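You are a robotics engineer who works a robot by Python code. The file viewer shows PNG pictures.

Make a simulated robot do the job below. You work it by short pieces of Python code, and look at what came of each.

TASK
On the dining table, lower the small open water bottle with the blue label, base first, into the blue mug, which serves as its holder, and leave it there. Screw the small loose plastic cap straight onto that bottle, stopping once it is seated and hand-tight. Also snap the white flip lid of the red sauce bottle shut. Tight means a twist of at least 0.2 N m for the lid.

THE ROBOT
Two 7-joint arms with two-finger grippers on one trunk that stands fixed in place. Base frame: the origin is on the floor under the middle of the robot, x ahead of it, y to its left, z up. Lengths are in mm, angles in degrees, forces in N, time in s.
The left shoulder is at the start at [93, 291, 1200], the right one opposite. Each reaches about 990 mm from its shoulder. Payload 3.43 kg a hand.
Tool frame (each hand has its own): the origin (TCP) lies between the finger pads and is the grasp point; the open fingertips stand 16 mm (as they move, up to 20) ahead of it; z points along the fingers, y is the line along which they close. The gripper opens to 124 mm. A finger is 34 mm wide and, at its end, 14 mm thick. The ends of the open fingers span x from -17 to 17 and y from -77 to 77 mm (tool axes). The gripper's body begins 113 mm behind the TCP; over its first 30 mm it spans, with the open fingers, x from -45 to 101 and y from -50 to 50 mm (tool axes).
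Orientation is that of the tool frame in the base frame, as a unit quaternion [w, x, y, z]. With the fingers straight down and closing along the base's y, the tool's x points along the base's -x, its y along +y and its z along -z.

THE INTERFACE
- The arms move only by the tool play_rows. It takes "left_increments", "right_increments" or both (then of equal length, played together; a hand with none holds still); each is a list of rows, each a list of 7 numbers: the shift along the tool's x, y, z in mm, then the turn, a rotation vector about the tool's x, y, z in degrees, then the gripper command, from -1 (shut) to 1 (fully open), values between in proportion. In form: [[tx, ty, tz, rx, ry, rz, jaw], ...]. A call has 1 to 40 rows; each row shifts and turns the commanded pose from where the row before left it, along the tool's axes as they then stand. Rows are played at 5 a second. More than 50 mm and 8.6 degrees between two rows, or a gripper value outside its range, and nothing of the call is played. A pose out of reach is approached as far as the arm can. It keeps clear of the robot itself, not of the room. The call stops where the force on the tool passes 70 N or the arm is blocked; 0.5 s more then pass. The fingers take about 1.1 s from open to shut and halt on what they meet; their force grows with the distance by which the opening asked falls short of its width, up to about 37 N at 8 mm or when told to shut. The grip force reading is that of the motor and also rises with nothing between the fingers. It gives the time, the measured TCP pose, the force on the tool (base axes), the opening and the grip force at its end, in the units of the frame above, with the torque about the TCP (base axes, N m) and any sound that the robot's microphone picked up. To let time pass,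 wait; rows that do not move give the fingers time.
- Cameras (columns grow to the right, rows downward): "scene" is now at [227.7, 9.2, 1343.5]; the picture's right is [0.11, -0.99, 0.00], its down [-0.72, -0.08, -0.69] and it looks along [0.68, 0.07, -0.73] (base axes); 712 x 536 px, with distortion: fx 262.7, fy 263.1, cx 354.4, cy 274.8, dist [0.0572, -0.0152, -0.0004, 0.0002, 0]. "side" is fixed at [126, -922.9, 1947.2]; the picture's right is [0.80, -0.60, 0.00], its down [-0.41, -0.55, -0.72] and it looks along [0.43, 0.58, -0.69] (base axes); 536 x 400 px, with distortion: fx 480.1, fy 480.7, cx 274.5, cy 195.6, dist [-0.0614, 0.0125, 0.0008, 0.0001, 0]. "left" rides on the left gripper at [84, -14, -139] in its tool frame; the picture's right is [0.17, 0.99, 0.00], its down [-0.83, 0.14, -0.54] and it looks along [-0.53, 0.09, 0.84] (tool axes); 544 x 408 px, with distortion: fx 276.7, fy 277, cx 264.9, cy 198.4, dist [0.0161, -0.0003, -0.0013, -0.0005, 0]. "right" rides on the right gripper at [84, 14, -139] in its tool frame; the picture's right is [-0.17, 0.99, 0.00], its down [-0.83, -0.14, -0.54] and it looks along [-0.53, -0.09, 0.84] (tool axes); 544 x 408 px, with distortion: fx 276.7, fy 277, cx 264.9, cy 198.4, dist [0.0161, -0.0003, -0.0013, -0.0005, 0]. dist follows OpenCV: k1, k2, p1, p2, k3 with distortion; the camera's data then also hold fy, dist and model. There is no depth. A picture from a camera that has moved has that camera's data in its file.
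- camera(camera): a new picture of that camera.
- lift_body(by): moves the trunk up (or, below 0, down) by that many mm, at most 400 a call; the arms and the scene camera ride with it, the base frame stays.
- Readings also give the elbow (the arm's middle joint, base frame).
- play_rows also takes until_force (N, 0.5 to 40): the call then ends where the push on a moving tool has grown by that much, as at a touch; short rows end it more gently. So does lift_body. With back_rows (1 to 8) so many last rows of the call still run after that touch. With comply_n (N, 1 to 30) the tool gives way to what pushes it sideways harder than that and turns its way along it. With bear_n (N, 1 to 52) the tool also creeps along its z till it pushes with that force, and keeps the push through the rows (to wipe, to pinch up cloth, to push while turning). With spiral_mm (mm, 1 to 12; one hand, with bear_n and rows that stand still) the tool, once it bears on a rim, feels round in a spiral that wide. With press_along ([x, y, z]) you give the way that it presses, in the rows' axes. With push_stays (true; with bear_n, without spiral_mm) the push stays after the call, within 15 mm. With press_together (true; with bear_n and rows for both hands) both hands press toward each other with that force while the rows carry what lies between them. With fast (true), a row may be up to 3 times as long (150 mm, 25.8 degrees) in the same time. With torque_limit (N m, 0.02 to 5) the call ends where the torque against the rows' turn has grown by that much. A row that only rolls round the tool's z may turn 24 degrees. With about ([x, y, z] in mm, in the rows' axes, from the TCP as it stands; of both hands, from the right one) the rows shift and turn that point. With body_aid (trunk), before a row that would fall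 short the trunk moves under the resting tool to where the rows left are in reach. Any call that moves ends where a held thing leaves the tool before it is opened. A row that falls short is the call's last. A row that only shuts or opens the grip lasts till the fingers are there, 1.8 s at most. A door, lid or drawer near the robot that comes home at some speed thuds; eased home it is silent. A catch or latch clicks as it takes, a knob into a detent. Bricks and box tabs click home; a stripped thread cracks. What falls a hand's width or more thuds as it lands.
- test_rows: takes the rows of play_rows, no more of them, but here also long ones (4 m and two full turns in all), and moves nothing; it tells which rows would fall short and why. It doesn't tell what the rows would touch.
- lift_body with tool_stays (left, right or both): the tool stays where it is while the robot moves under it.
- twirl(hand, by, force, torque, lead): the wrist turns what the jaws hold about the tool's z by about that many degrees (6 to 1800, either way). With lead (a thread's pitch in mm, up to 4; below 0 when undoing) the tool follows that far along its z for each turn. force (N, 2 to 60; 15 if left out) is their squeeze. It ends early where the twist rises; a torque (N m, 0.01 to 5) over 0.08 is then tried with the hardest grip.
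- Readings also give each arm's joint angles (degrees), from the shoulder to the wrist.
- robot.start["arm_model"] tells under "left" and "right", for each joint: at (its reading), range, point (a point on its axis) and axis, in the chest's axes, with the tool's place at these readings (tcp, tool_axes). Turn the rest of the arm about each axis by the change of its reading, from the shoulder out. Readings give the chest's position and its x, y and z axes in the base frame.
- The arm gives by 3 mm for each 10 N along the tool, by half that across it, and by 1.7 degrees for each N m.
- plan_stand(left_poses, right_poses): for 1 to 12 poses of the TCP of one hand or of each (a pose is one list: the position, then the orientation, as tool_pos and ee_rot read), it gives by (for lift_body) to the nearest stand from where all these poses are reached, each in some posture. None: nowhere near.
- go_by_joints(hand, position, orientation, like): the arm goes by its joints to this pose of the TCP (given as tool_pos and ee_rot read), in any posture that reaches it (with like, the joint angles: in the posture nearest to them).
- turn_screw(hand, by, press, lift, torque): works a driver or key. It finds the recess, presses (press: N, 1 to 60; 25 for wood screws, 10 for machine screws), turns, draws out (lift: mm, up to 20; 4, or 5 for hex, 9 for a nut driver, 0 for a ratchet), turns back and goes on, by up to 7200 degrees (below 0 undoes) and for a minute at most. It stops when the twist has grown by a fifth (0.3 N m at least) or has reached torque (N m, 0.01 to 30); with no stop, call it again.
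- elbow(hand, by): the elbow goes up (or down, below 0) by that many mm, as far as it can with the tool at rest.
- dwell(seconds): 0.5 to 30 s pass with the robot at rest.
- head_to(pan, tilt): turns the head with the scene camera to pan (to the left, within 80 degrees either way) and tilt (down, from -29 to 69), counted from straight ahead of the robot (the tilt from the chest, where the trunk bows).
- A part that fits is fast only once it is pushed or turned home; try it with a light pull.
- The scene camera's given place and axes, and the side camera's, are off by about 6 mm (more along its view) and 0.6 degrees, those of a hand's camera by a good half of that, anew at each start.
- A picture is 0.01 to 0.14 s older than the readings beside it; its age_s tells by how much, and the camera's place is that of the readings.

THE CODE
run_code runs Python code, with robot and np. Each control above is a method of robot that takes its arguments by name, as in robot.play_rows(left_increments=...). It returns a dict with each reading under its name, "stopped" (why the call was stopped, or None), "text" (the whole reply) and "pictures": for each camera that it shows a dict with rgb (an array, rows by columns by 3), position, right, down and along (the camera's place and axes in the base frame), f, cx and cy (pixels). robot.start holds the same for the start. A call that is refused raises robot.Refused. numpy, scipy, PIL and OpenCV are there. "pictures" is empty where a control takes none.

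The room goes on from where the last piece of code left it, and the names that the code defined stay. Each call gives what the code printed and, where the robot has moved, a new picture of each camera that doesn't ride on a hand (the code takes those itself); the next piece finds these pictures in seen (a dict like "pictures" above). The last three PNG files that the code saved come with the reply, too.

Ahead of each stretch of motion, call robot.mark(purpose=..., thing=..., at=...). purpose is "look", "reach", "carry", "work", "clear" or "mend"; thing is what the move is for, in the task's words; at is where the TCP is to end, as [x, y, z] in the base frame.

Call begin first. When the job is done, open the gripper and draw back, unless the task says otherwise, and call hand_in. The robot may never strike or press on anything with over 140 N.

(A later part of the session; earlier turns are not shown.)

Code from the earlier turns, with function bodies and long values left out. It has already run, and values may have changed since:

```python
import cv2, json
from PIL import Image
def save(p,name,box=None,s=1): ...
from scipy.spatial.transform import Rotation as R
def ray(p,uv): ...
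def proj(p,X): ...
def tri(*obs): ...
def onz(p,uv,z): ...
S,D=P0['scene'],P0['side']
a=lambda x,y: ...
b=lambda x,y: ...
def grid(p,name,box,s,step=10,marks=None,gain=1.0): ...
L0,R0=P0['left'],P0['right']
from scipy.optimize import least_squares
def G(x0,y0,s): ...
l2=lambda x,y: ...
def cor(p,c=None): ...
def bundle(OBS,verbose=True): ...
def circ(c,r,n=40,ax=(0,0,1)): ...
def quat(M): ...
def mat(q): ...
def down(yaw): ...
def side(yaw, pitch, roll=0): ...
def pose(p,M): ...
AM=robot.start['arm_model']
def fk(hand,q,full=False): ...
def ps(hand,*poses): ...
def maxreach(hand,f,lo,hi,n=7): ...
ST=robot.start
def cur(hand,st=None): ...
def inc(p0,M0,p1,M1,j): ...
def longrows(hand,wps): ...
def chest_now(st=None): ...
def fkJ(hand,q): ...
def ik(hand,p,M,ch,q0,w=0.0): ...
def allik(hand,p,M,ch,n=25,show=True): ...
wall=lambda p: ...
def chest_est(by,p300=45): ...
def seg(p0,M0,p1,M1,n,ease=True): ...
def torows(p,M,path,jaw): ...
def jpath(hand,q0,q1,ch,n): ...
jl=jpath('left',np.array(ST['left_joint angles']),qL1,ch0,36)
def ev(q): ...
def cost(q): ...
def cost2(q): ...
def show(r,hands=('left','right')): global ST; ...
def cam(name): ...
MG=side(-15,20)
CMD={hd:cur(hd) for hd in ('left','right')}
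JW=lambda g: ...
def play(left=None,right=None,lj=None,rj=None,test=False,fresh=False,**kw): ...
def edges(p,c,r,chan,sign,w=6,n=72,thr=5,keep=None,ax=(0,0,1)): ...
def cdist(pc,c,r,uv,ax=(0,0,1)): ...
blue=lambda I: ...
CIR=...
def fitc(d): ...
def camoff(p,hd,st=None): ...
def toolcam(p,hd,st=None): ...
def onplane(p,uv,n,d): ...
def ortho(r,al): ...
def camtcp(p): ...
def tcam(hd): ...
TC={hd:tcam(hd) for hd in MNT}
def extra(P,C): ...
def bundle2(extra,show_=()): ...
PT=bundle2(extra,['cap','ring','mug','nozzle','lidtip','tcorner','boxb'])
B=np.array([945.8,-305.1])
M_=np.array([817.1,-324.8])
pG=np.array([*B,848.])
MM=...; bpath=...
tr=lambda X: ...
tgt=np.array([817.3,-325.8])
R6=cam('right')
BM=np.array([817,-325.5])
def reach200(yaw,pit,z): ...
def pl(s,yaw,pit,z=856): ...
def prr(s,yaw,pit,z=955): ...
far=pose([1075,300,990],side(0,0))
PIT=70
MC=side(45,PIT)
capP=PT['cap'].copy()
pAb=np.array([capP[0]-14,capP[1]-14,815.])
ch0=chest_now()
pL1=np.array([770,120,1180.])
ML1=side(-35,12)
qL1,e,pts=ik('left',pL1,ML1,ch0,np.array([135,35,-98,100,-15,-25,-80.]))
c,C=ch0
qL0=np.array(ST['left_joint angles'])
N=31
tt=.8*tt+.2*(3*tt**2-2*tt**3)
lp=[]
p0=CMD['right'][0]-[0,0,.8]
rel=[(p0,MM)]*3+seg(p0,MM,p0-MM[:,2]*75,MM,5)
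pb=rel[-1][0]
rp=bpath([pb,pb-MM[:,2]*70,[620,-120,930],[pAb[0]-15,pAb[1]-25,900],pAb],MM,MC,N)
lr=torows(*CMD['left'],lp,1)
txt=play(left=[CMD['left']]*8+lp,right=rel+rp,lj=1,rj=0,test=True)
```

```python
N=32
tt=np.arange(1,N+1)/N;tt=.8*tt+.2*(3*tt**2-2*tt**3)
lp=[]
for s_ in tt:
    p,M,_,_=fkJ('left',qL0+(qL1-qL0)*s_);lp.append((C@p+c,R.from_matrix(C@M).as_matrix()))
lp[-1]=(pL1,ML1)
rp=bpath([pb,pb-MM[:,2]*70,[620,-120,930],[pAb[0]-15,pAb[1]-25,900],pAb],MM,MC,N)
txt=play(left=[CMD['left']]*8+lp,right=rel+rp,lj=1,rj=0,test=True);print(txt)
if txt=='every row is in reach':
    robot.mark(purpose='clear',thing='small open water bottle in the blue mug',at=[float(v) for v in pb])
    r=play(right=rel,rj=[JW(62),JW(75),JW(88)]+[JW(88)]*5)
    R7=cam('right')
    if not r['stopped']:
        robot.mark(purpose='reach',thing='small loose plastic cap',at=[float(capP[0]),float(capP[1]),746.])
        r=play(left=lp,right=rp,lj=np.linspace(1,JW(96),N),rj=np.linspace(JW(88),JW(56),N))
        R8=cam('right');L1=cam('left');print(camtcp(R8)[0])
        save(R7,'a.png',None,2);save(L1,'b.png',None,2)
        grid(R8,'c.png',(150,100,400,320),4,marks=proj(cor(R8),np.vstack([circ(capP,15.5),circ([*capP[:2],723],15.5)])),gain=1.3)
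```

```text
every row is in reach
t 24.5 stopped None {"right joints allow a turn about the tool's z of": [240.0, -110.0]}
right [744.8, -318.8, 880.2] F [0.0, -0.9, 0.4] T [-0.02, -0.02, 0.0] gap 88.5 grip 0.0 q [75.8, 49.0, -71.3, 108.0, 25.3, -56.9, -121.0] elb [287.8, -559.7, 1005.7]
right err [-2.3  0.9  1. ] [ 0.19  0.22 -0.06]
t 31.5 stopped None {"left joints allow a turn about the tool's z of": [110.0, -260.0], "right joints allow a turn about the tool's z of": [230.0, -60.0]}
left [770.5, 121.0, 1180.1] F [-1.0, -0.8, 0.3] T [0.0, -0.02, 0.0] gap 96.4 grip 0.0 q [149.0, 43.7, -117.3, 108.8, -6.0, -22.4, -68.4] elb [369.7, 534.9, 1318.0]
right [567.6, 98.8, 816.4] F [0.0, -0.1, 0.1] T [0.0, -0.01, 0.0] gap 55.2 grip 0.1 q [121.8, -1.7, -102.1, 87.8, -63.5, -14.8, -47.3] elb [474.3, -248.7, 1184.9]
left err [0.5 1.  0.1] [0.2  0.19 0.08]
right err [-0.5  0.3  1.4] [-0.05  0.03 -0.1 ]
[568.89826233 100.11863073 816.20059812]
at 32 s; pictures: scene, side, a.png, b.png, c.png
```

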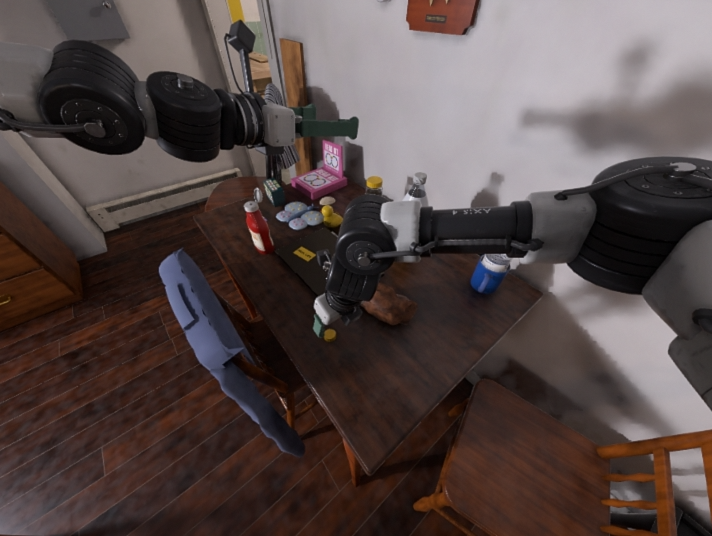

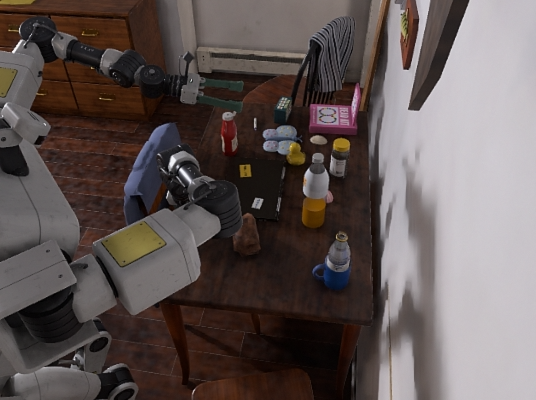

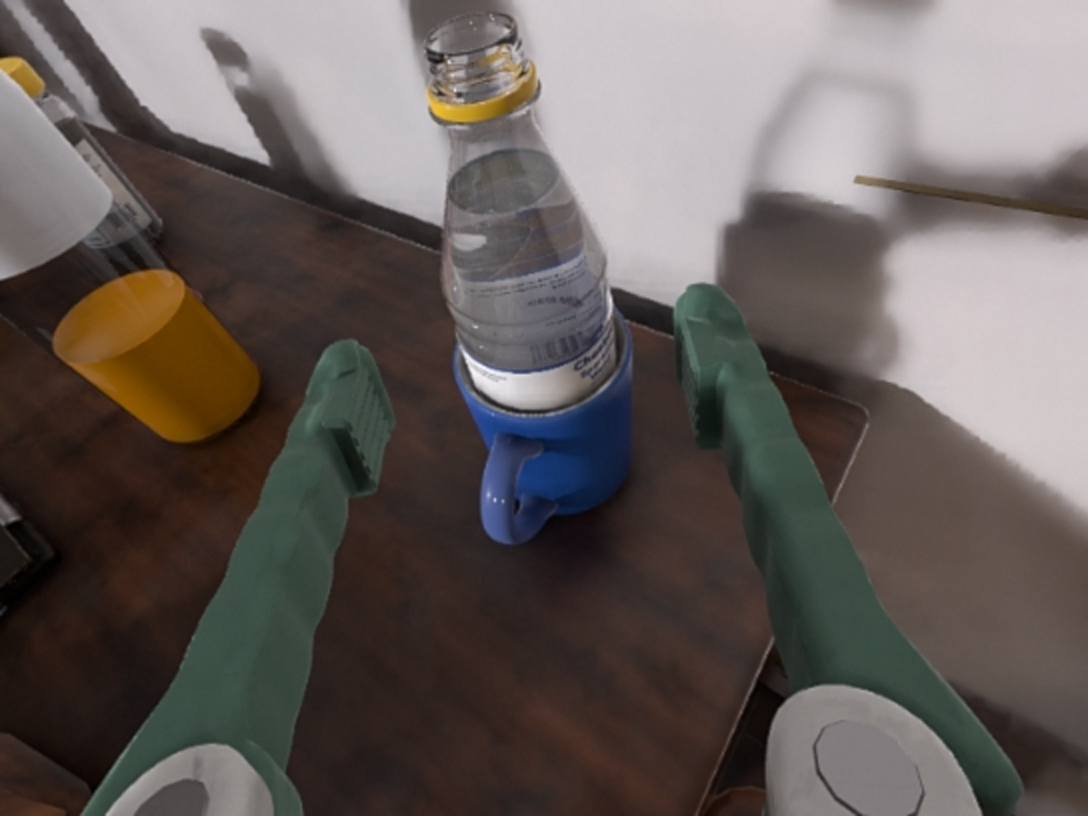

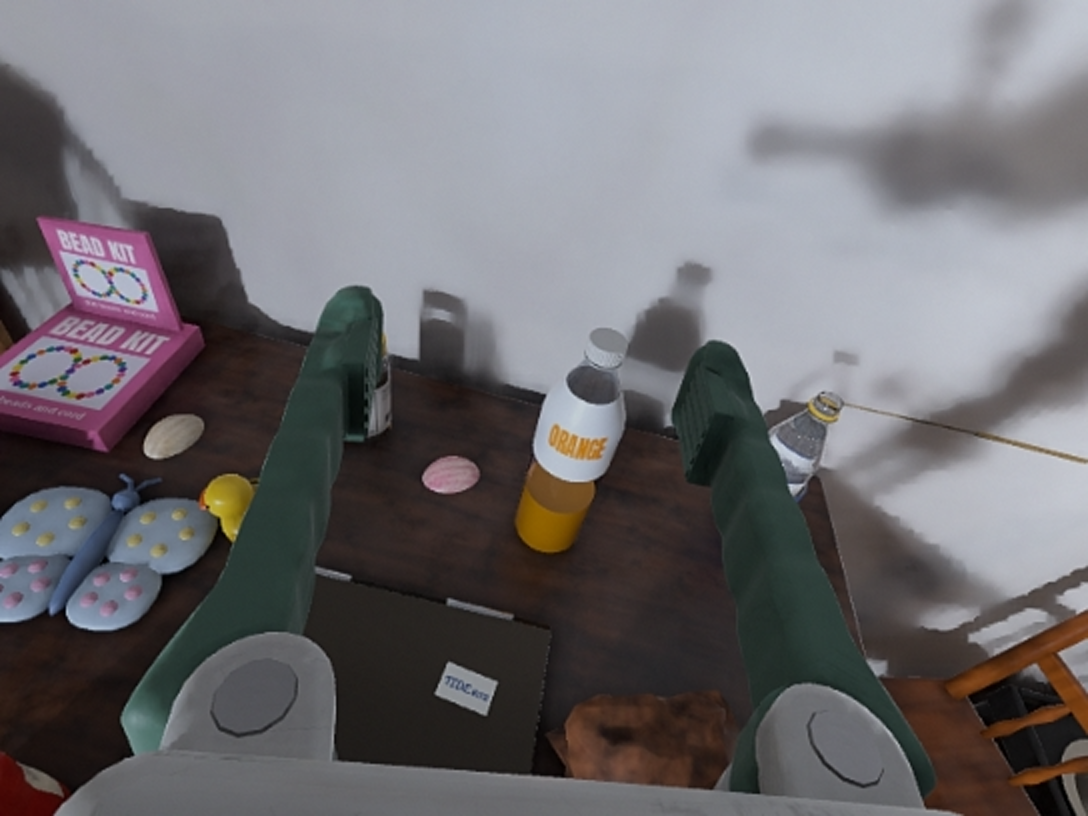

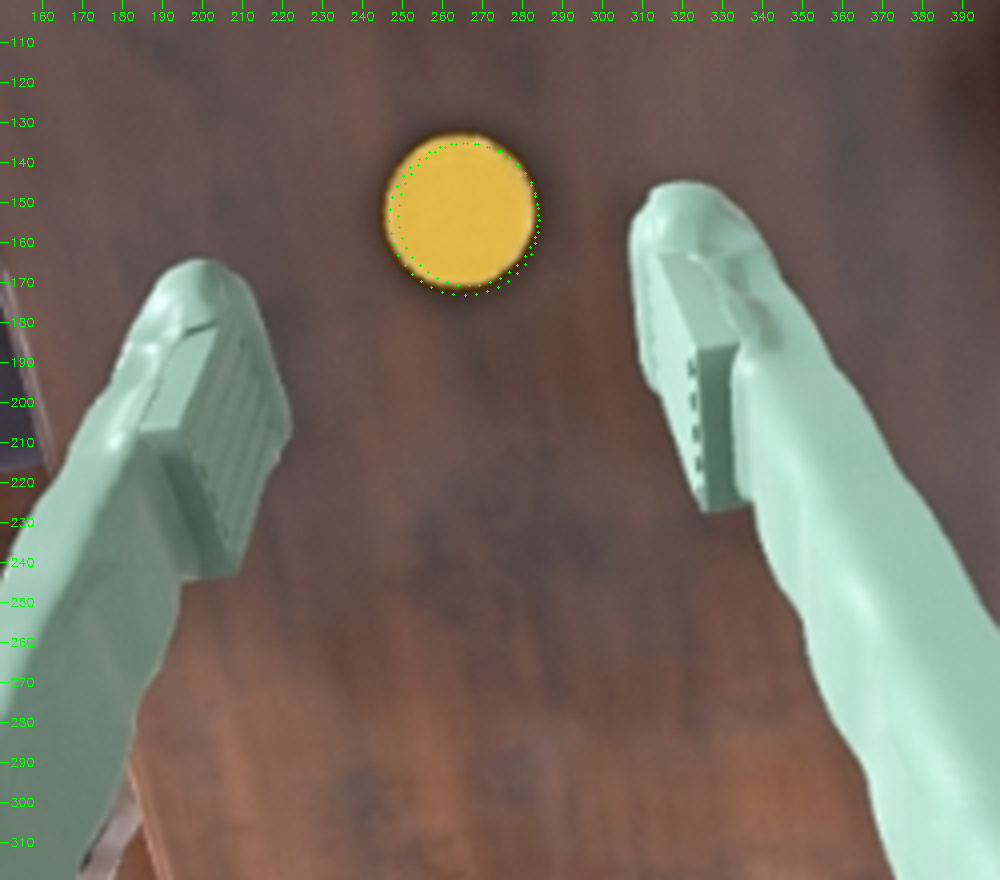

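```python
def symtri(hd,u1,u2):
    tc=cor(TC[hd]);s=least_squares(lambda X:(proj(tc,[X*[1,-1,1],X])-[u1,u2]).ravel(),[0,30,0.]);return s.x.round(1),s.fun.round(1)
tcR=cor(TC['right'])
for u1,u2,x_ in [((194.5,206),(324.5,186),13),((208,243.3),(326,227.5),-13),((203.5,180),(315,162.7),13),((200,164.3),(321,144.7),15),((210.5,171),(307.5,156),13),((222,205),(310,193),-14)]:
    print(symtri('right',u1,u2),onplane(tcR,u1,[1,0,0],x_),onplane(tcR,u2,[1,0,0],x_))
yel=lambda I:I[...,0]+I[...,1]-2*I[...,2]
e8=edges(R8,capP,15.5,yel,-1,w=5,n=36);eL=edges(L0,capP,15.5,yel,-1,w=3,n=36,keep=lambda uv,X:uv[1]>86)
CIR['captop']=dict(x=np.array([*capP,15.5]),obs=[(R8,e8),(L0,eL)]);print(fitc(CIR['captop']))
for k in seen: seen[k]['cam']=k
x=CIR['captop']['x']
pts=np.vstack([circ(capP,15.5,20),circ([*capP[:2],723],15.5,20)])
i1=grid(S,None,(315,320,345,350),16,marks=proj(cor(S),pts),gain=1.3);i2=grid(L0,None,(199,73,229,103),16,marks=proj(cor(L0),pts),gain=1.3)
Image.fromarray(np.hstack([i1,i2])).save('a.png')
i1=grid(R8,None,(170,155,235,255),8,gain=.8);i2=grid(R8,None,(295,135,360,235),8,gain=.8)
Image.fromarray(np.hstack([i1,i2])).save('b.png')
pl_,Ml=camtcp(L1)
gp=np.array([[x,50,z] for x in (-17,0,17) for z in (-30,-20,-10,0,10,19)])
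grid(seen['scene'],'c.png',(290,100,370,150),12,marks=proj(cor(seen['scene']),gp@Ml.T+pl_),gain=1.8);
```

```text
(array([ 11.7,  32.4, -19.1]), array([-0. , -0.2,  0. ,  0.2])) [ 13.   -31.48 -21.42] [ 13.    32.14 -21.13]
(array([-10.3,  31.1, -23. ]), array([ 0. ,  0.2, -0. , -0.2])) [-13.   -32.55 -19.6 ] [-13.    31.58 -20.  ]
(array([13.5, 31.6,  3.9]), array([ 0. ,  0.2, -0. , -0.2])) [ 13.   -32.02   5.33] [13.   31.66  4.7 ]
(array([12.4, 39.2, 29.7]), array([ 0. ,  0.2, -0. , -0.2])) [ 15.   -37.22  23.85] [15.   38.27 23.24]
(array([14.4, 28.6, 12.4]), array([ 0.1,  0.4, -0.1, -0.4])) [ 13.   -29.66  15.89] [13.   28.88 14.86]
(array([-9.6, 27.8, 11.1]), array([ 0.1,  0.6, -0.1, -0.6])) [-14.   -30.02  18.84] [-14.    28.33  17.37]
(array([582.82, 114.2 , 739.53,  15.21]), np.float64(0.57))
at 32 s; pictures: a.png, b.png, c.png
```

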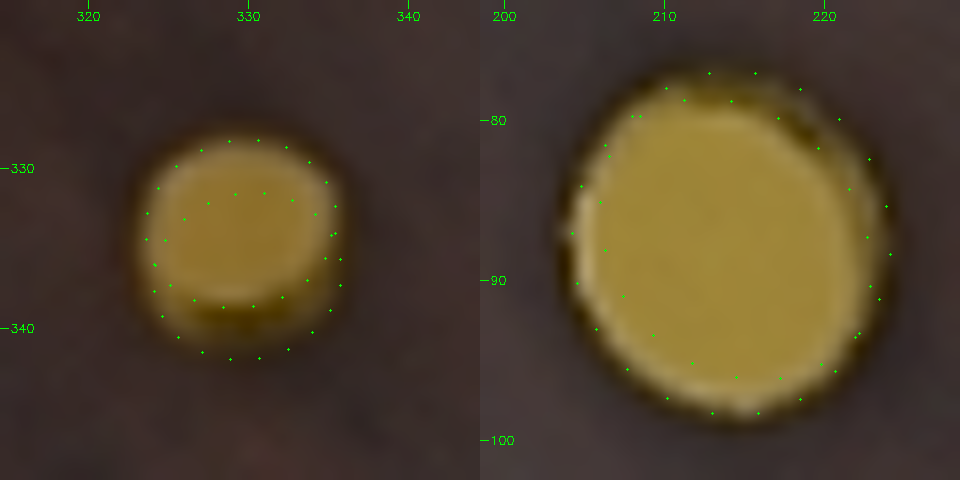

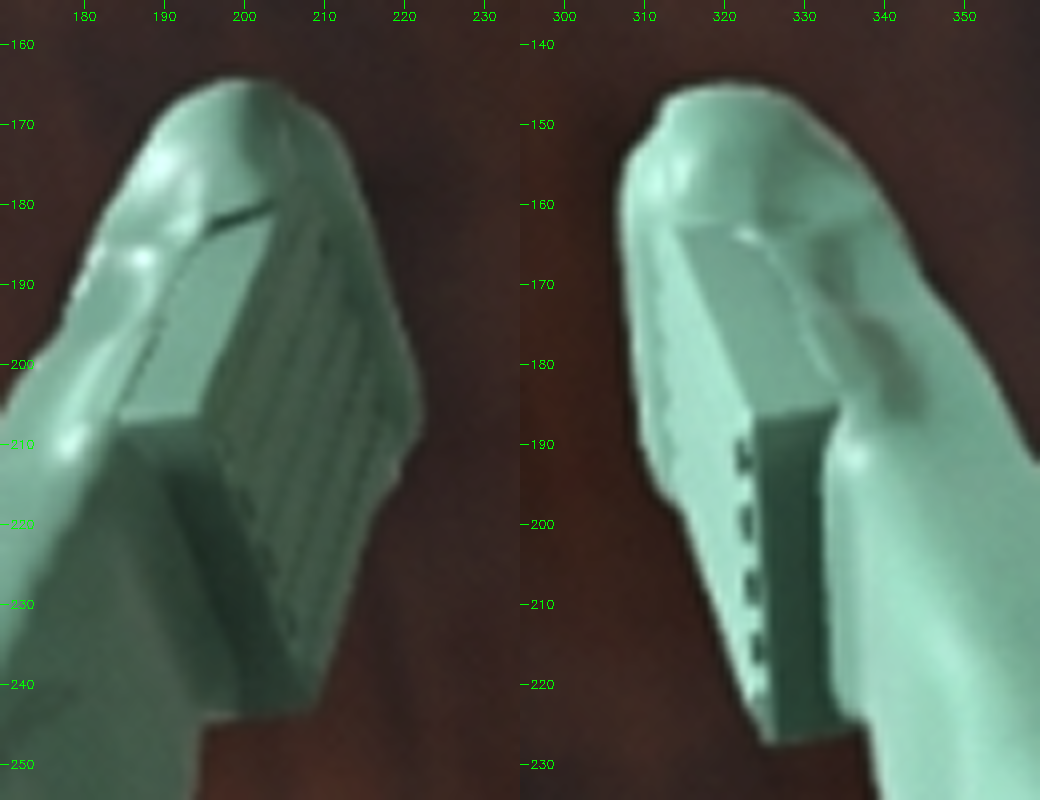

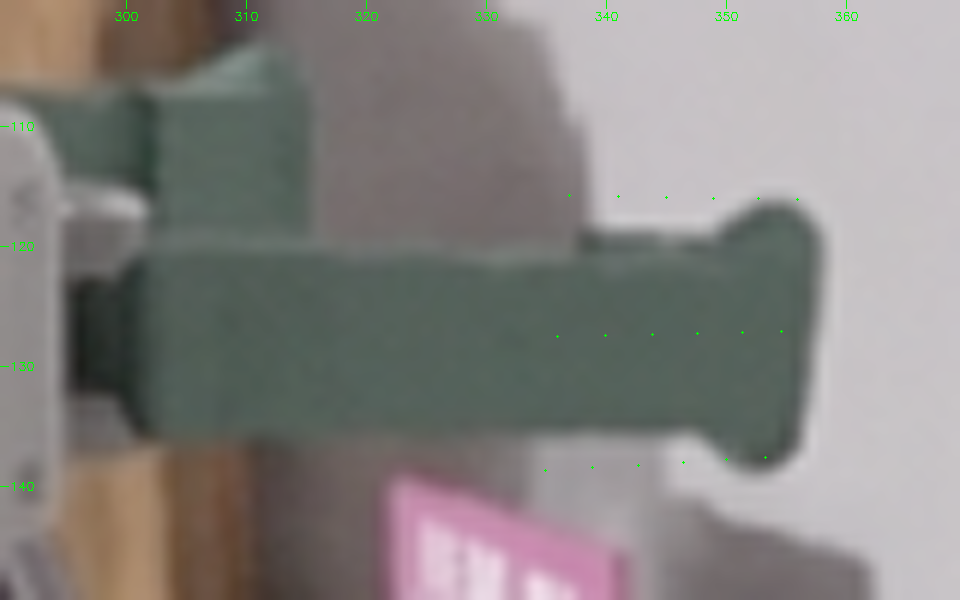

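```python
off=camtcp(R8)[0]-CMD['right'][0]
cxy=CIR['captop']['x'][:2]-off[:2]+1.5*np.array([.707,.707])
robot.mark(purpose='reach',thing='small loose plastic cap',at=[*map(float,cxy),746.])
path=bpath([CMD['right'][0],[*cxy,785],[*cxy,753]],MC,MC,7)
r=play(right=path,rj=np.linspace(JW(56),JW(44),7))
R9=cam('right');print(camtcp(R9)[0])
x=CIR['captop']['x'];e9=edges(R9,x[:3],x[3],yel,-1,w=7,n=36);CIR['captop']['obs'].append((R9,e9));print(fitc(CIR['captop']))
x=CIR['captop']['x']
s=least_squares(lambda d:cdist(cor(R9),x[:3]+d,x[3],e9),np.zeros(3));t9,M9=camtcp(R9);print('cap rel',(x[:3]+s.x-t9).round(1),'tool',(M9.T@(x[:3]+s.x-t9)).round(1))
grid(R9,'a.png',(150,100,400,320),4,marks=e9,gain=1.);
```

```text
t 33.6 stopped None {"right joints allow a turn about the tool's z of": [250.0, -10.0]}
right [581.6, 114.4, 755.5] F [-0.6, -0.1, -0.5] T [0.01, 0.0, -0.02] gap 43.2 grip 0.1 q [115.8, -4.8, -105.9, 77.9, -57.1, -15.6, -54.5] elb [468.0, -229.9, 1143.7]
right err [-1.5  0.7  2.5] [ 0.33  0.34 -0.17]
[583.40465523 113.64025923 753.90110766]
(array([582.94, 113.87, 740.34,  15.27]), np.float64(0.67))
cap rel [ -0.1   0.  -12.6] tool [-4.4  0.  11.8]
at 34 s; pictures: scene, side, a.png
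```

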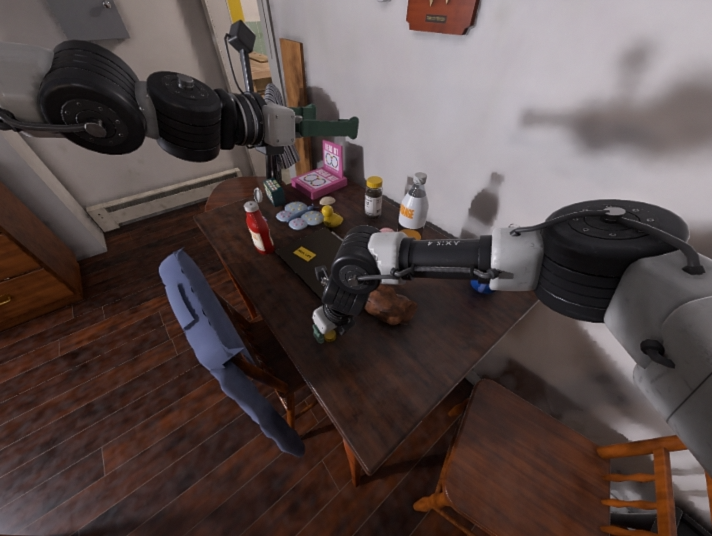

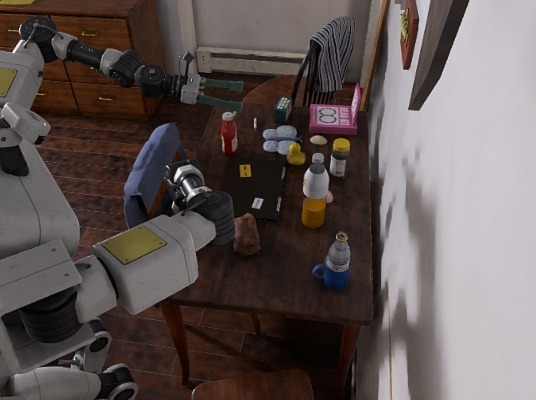

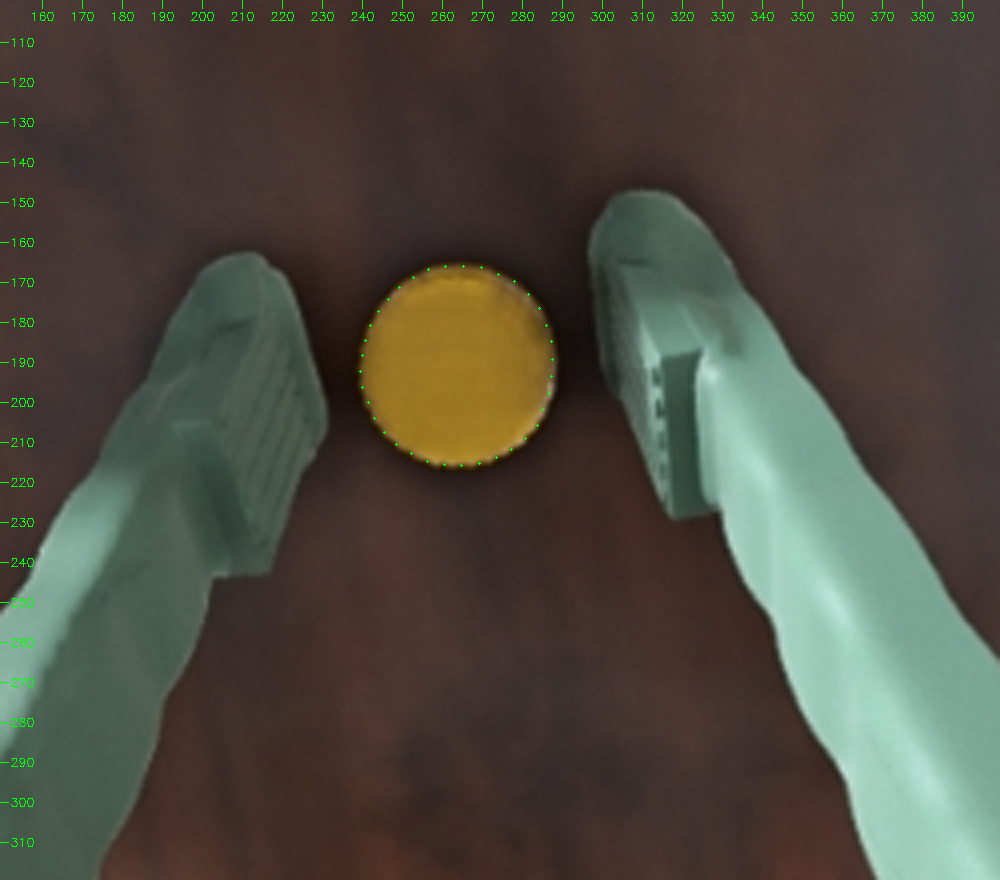

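```python
cxy2=cxy+1.2*np.array([.707,.707])
path=[(np.array([*cxy2,z]),MC) for z in [751,749.5,748.2,747,746,745,744,743,742]]
r=play(right=path,rj=JW(44),until_force=2.5)
R10=cam('right');print(camtcp(R10)[0])
grid(R10,'a.png',(150,100,400,320),4,gain=1.);
```

```text
t 36.0 stopped stopped in row 9 (right hand): the force on the tool changed by as much as was asked; the commanded pose now lies on the row's line, as far along as the tool got {"right joints allow a turn about the tool's z of": [260.0, -10.0], 'stopped in row 9 (right hand)': "the force on the tool changed by as much as was asked; the commanded pose now lies on the row's line, as far along as the tool got"}
right [582.5, 115.1, 747.3] F [0.3, -0.2, 0.5] T [-0.03, 0.02, 0.01] gap 43.2 grip 0.1 q [115.1, -5.2, -106.4, 76.9, -56.4, -15.9, -55.2] elb [467.2, -223.4, 1136.0]
right err [-1.5  0.6  5.3] [ 0.33  0.34 -0.17]
[583.12141858 114.11125035 745.3433496 ]
at 36 s; pictures: scene, side, a.png
```

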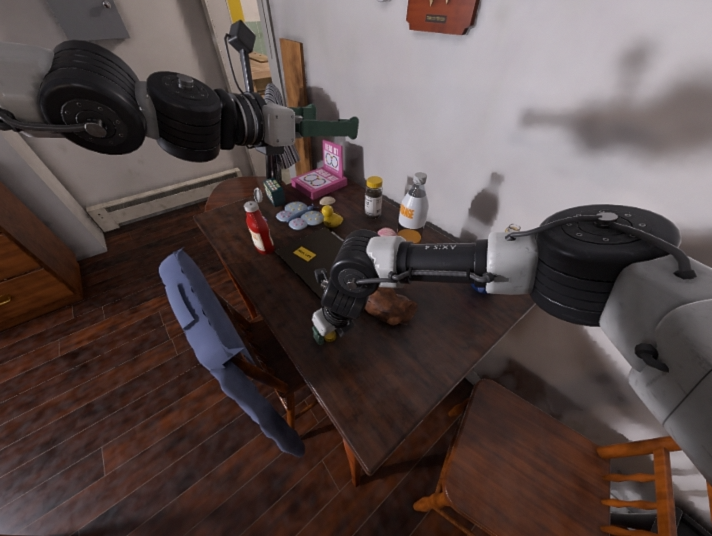

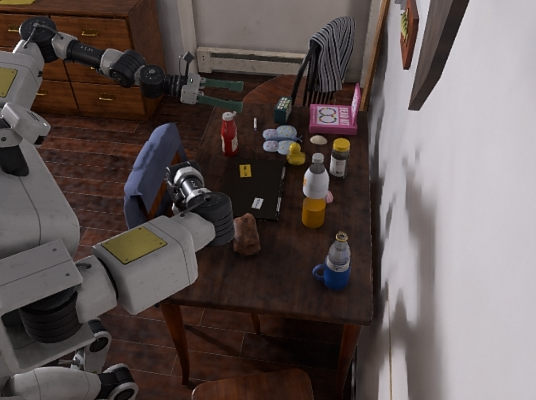

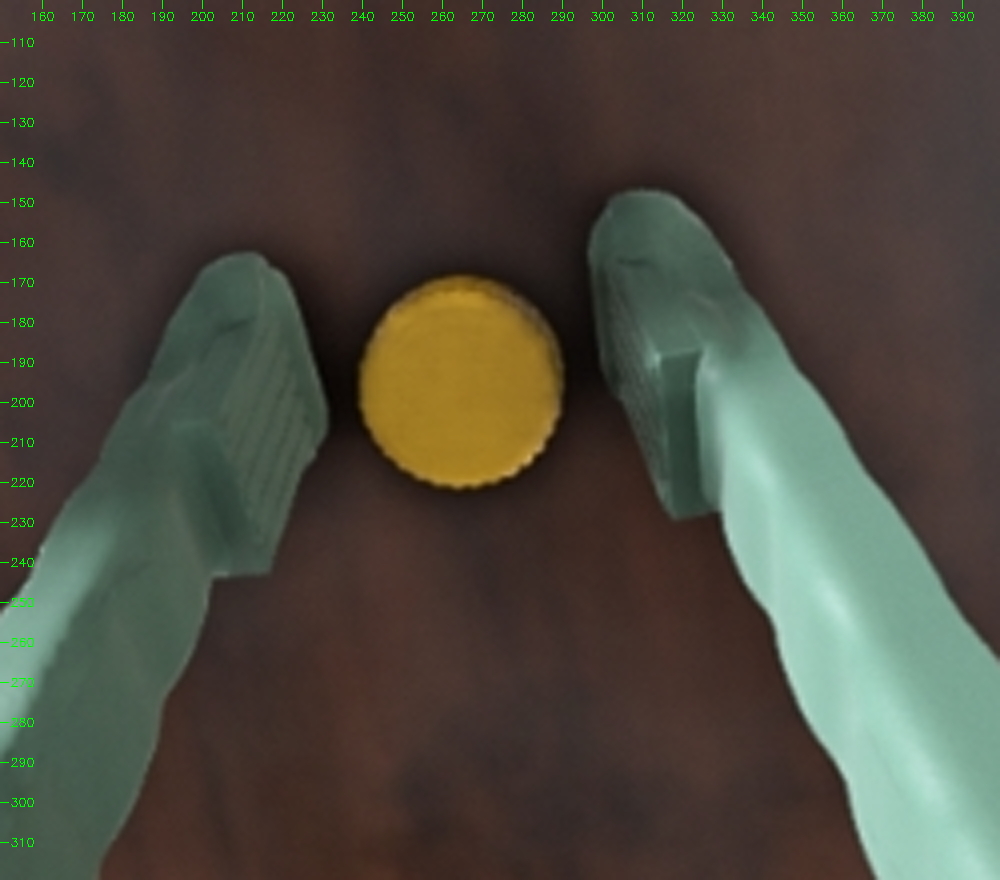

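```python
CMD['right']=(np.array([*cxy2,744.7]),MC)
JC=JW(23)
r=play(right=[CMD['right']]*3,rj=[JW(36),JW(30),JC])
R11=cam('right');print(camtcp(R11)[0])
i1=grid(R10,None,(200,140,330,250),5,gain=1.);i2=grid(R11,None,(200,140,330,250),5,gain=1.)
Image.fromarray(np.hstack([i1,i2])).save('a.png')
```

```text
t 37.4 stopped None {'left_mean force': [0.02, 0.08, -0.04], 'right_mean force': [0.12, -0.07, 0.0], "right joints allow a turn about the tool's z of": [260.0, -10.0]}
right [582.4, 115.0, 747.3] F [-0.3, 0.0, -0.1] T [-0.04, 0.01, 0.01] gap 31.4 grip 35.1 q [115.1, -5.2, -106.4, 76.9, -56.4, -15.9, -55.2] elb [467.2, -223.4, 1136.0]
right err [-1.6  0.5  2.6] [ 0.33  0.34 -0.17]
[583.08890874 114.12952519 745.24876612]
at 37 s; pictures: scene, side, a.png
```

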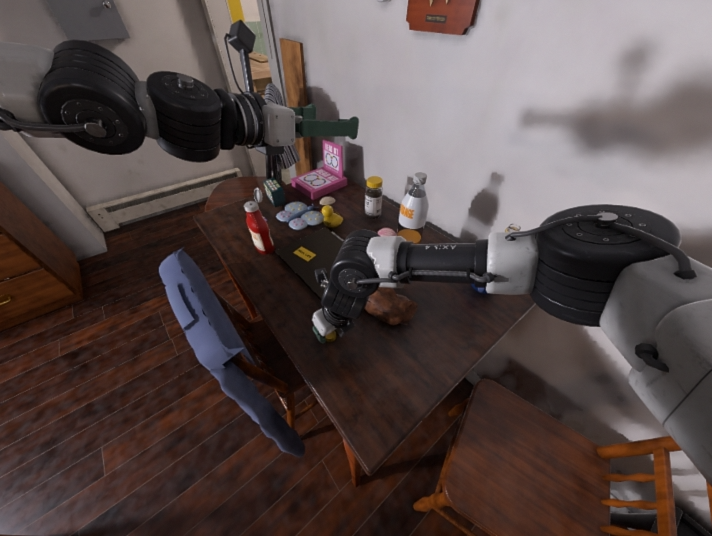

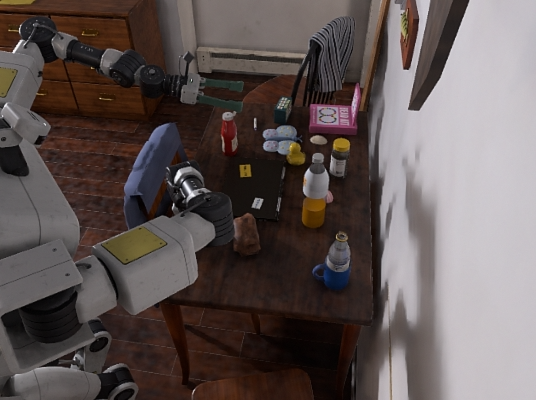

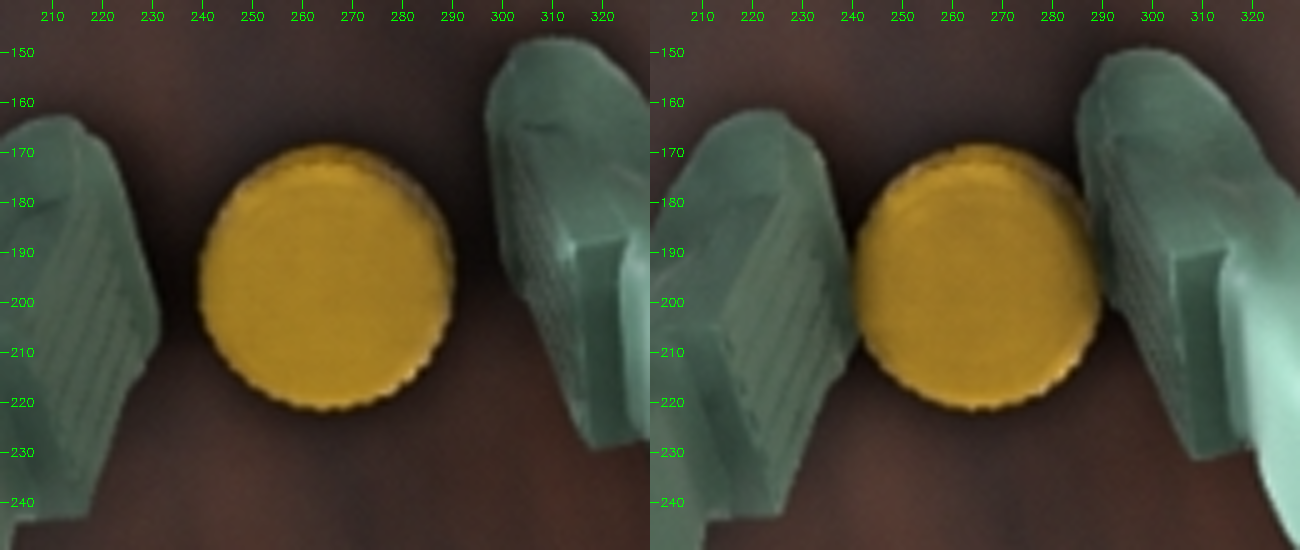

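```python
x=CIR['captop']['x'];t11,M11=camtcp(R11)
e11=edges(R11,x[:3]+[0,0,1],x[3],yel,-1,w=5,n=36)
pI=np.array([695,-150,935.]);MI=side(50,PIT)
robot.mark(purpose='carry',thing='small loose plastic cap',at=[817.,-325.,960.])
p0=CMD['right'][0]
r=play(right=bpath([p0,p0+[0,0,110],[625,10,915],pI],MC,MI,16),rj=JC)
R12=cam('right')
if not r['stopped'] and r['right_finger_gap']>28:
    r=robot.lift_body(by=-200,tool_stays='right');show(r)
    print(r['chest position'],r['chest axes'],r['trunk travel left (down, up)'],r['head pan, tilt'])
R13=cam('right');L2=cam('left');print(camtcp(R12)[0],camtcp(R13)[0],camtcp(L2)[0])
i1=grid(R11,None,(200,140,330,250),5,marks=e11);i2=grid(R13,None,(200,140,330,250),5,marks=e11)
Image.fromarray(np.hstack([i1,i2])).save('a.png');save(L2,'b.png',None,2)
```

```text
t 41.2 stopped None {"right joints allow a turn about the tool's z of": [250.0, -110.0]}
right [694.6, -150.2, 936.9] F [-0.5, 0.3, -0.1] T [0.02, 0.02, -0.01] gap 31.4 grip 35.6 q [132.7, 28.6, -98.8, 87.1, -66.2, 5.3, -79.0] elb [443.2, -447.7, 1253.2]
right err [-0.4 -0.2  1.9] [ 0.34  0.11 -0.35]
t 44.9 stopped None {}
left [770.7, 121.1, 980.9] F [-0.5, -0.2, -0.1] T [-0.02, 0.02, -0.04] gap 96.4 grip 0.0 q [121.7, 47.7, -62.4, 117.3, -36.2, -31.1, -80.1] elb [418.0, 556.0, 955.6]
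right [695.0, -149.7, 937.9] F [0.5, 0.5, 0.0] T [0.0, -0.01, 0.0] gap 31.4 grip 35.6 q [160.3, 28.5, -89.7, 88.9, -83.4, 19.8, -74.9] elb [456.3, -445.0, 1161.5]
[125.3, -0.6, 1010.6] [[0.7324, 0.0, -0.6809], [0.0, 1.0, 0.0], [0.6809, 0.0, 0.7324]] [-154.0, 437.0] [6.2, 46.6]
[ 694.50861256 -149.45912082  935.58841572] [ 693.79313858 -149.22168363  935.78526419] [770.78447513 119.23803288 979.09178578]
at 45 s; pictures: scene, side, a.png, b.png
```

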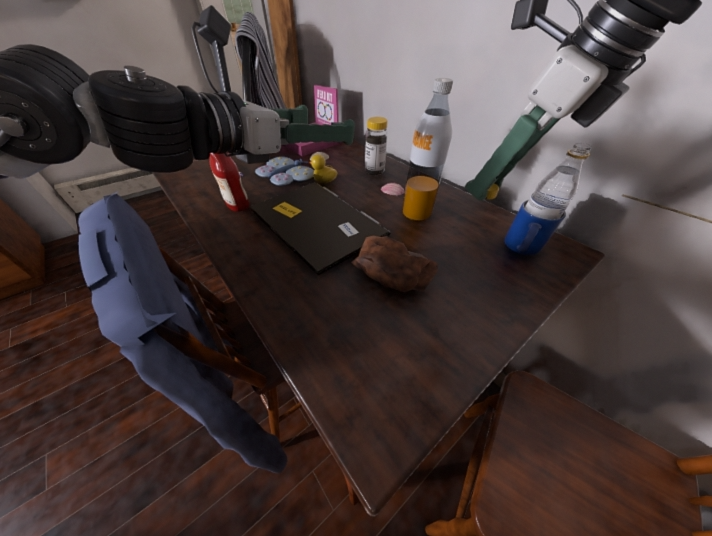

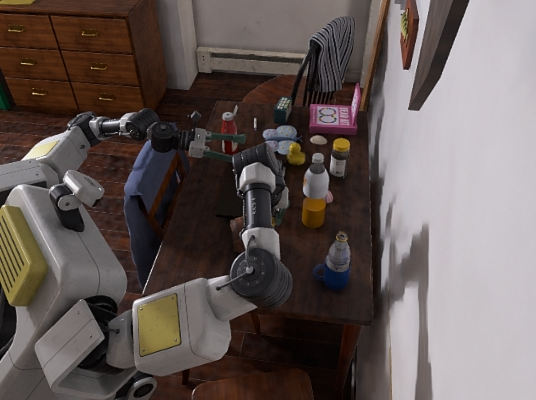

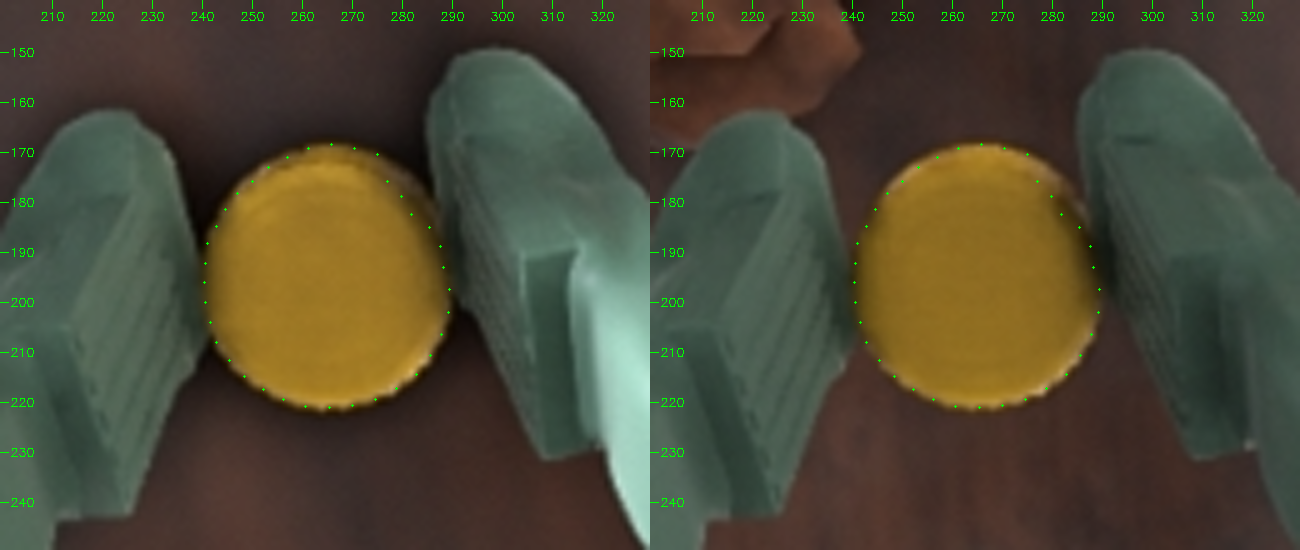

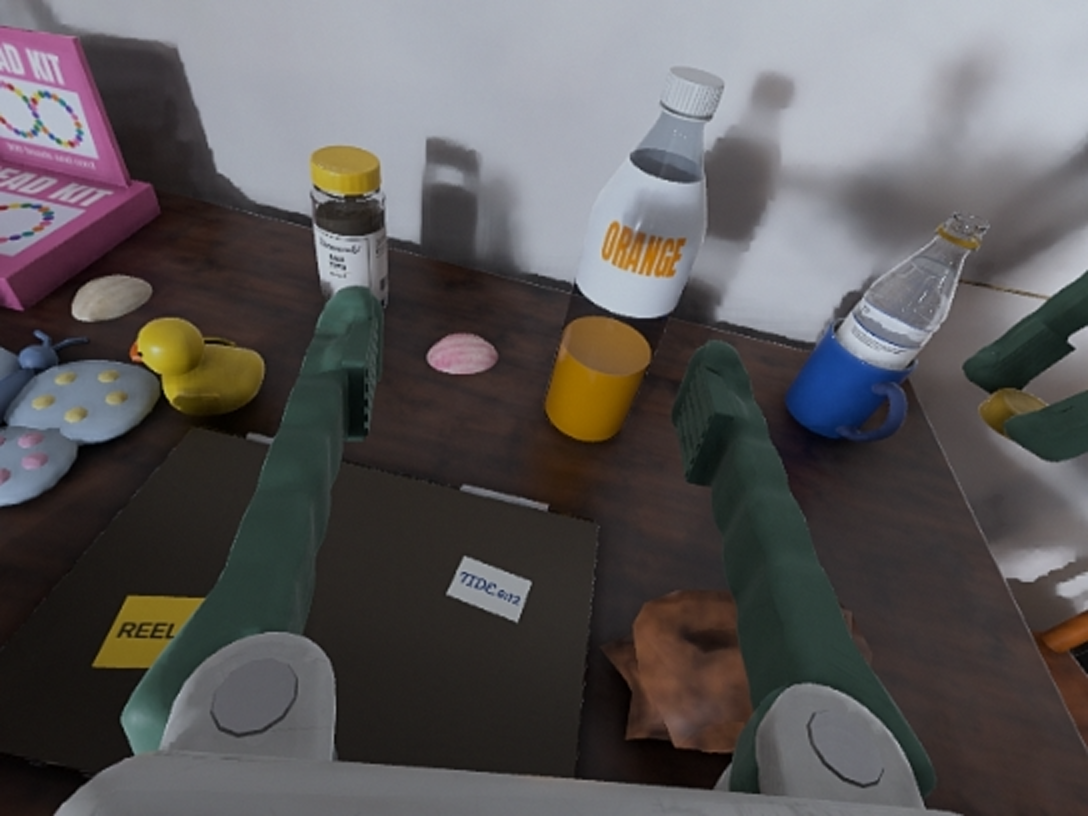

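```python
for k in seen: seen[k]['cam']=k
S2=seen['scene'];D2=seen['side']
def sim(hand,q,path,ch,k,sub=2):
    c,C=ch;rg=np.array(AM[hand]['range']);mid=rg.mean(1);q=np.array(q,float);out=[]
    for p,M in path:
        pc=C.T@(np.array(p)-c);Mc=C.T@M
        for it in range(8):
            pp,MM_,pts,J=fkJ(hand,q);e=np.concatenate([pc-pp,300*cv2.Rodrigues(Mc@MM_.T)[0][:,0]])
            Jp=np.linalg.pinv(J);dq=Jp@e
            if it==0: dq+=(np.eye(7)-Jp@J)@(k*(mid-q))
            q=np.clip(q+dq,rg[:,0],rg[:,1])
        out.append((q.copy(),fkJ(hand,q)[2]@C.T+c))
    return out
for k in (0,.005,.01,.02,.04):
    a_=sim('left',qL0,lp,ch0,k)[-1]
    b_=sim('right',[82.9,45.2,-56.4,102.0,-5.5,-57.9,-106.8],[(np.array([*tgt,z]),MM) for z in np.linspace(963,854,24)],ch0,k)[-1]
    c_=sim('right',[90.7,20.9,-71.2,55.1,11.9,-44.6,-109.2],bpath([pG,[B[0]-3,B[1]+3,950],[B[0]-5,B[1]+3,990],[M_[0]+30,M_[1],990],[*M_,968]],MG,MM,20),ch0,k)[-1]
    print(k,a_[1][3].round(),'(1318)',b_[1][3].round(),'(995)',c_[1][3].round(),'(1023)')
ch=chest_now()
CMD['left']=(np.array([770.3,120.,980.]),ML1)
MH=side(-47,8);pH=np.array([*BM,854.]);pHp=pH-MH[:,2]*85
lpath=bpath([CMD['left'][0],[735,-60,1000],[705,-205,960],pHp],ML1,MH,22)
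for k in (0,.02):
    print([tuple(o[1][3].round().astype(int).tolist()) for o in sim('left',ST['left_joint angles'],lpath+seg(pHp,MH,pH,MH,6),ch,k)][::2])
for y0 in (70,60):
  wr=[([740,-260,985],side(y0,PIT)),([*BM,980],side(y0,PIT)),([*BM,975],side(y0,PIT)),([*BM,975],side(y0,PIT))]+[([*BM,958],side(y,PIT)) for y in range(y0,-51,-10)]
  wl=[lpath[7],lpath[14],lpath[-1]]+[(pH,MH)]*(len(wr)-3)
  print(robot.test_rows(left_increments=longrows('left',wl),right_increments=longrows('right',wr))['text'])
```

```text
0 [ 365.  521. 1350.] (1318) [ 319. -529.  995.] (995) [ 328. -547. 1028.] (1023)
0.005 [ 369.  539. 1309.] (1318) [ 320. -530.  996.] (995) [ 329. -549. 1034.] (1023)
0.01 [ 373.  547. 1274.] (1318) [ 320. -530.  997.] (995) [ 331. -551. 1039.] (1023)
0.02 [ 379.  551. 1219.] (1318) [ 321. -530.  998.] (995) [ 333. -554. 1047.] (1023)
0.04 [ 386.  539. 1154.] (1318) [ 322. -531.  999.] (995) [ 336. -556. 1057.] (1023)
[(423, 550, 956), (440, 530, 957), (462, 500, 957), (483, 463, 955), (500, 421, 949), (511, 381, 941), (516, 346, 931), (518, 317, 923), (517, 294, 916), (516, 276, 908), (513, 264, 902), (512, 251, 901), (508, 220, 904), (501, 185, 908)]
[(423, 549, 953), (441, 528, 950), (462, 497, 946), (483, 458, 941), (499, 416, 932), (509, 376, 921), (513, 341, 911), (514, 313, 903), (513, 291, 897), (511, 274, 890), (508, 262, 885), (507, 250, 884), (504, 219, 889), (497, 184, 896)]
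right hand would fall short: row 1, 2, 3, 4, 5 (row 1: joint 1, 5 at its end (1 is at the shoulder); short by 12.0 mm and 2.0 degrees; another posture of the arm reaches the last pose; with body_aid the robot looks for a place from which the rows are in reach)
right hand would fall short: row 1 (row 1: joint 1, 5 at its end (1 is at the shoulder); short by 6.0 mm and 0.0 degrees; another posture of the arm reaches the last pose; with body_aid the robot looks for a place from which the rows are in reach)
at 45 s; pictures: scene, side
```

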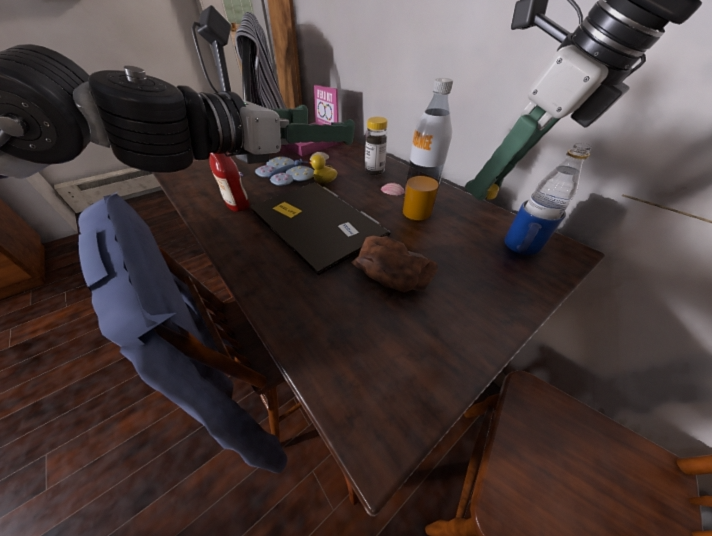

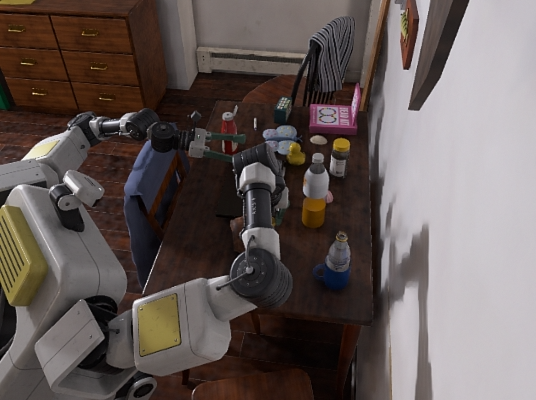

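```python
pts=np.vstack([circ([*BM,932],15.6,24),circ([*BM,945],12.6,24)])
ims=[]
for p,hw in ((R7,40),(L2,25),(S2,20),(D2,20),(L1,20),(R6,60)):
    u=proj(cor(p),[*BM,936])[0].round().astype(int);u[1]=max(u[1],hw)
    im=grid(p,None,(u[0]-hw,u[1]-hw,u[0]+hw,u[1]+hw),400/(2*hw),marks=proj(cor(p),pts));ims.append(im[:400,:400]);print(u-hw,400/(2*hw))
Image.fromarray(np.vstack([np.hstack(ims[:3]),np.hstack(ims[3:])])).save('a.png')
capT=M11.T@(np.array([583.3,113.7,739.5])-t11);capAx=M11.T@[0,0,1.];print(capT,capAx)
t13,M13=camtcp(R13);cp=np.vstack([circ(capT,15.5,20,capAx),circ(capT-14.5*capAx,15.5,20,capAx)])
ims=[]
for p,hw in ((R13,40),(L2,25),(S2,20)):
    u=proj(cor(p),t13+M13@capT)[0].round().astype(int)
    im=grid(p,None,(u[0]-hw,u[1]-hw,u[0]+hw,u[1]+hw),400/(2*hw),marks=proj(cor(p),cp@M13.T+t13),gain=1.4);ims.append(im[:400,:400])
Image.fromarray(np.hstack(ims)).save('b.png')
```

```text
[197   0] 5.0
[458  88] 8.0
[560 131] 10.0
[322 216] 10.0
[394 181] 10.0
[159   0] 3.3333333333333335
[-2.09250579  0.49071293  5.3533152 ] [ 0.33901068 -0.00652092 -0.94075992]
at 45 s; pictures: a.png, b.png
```

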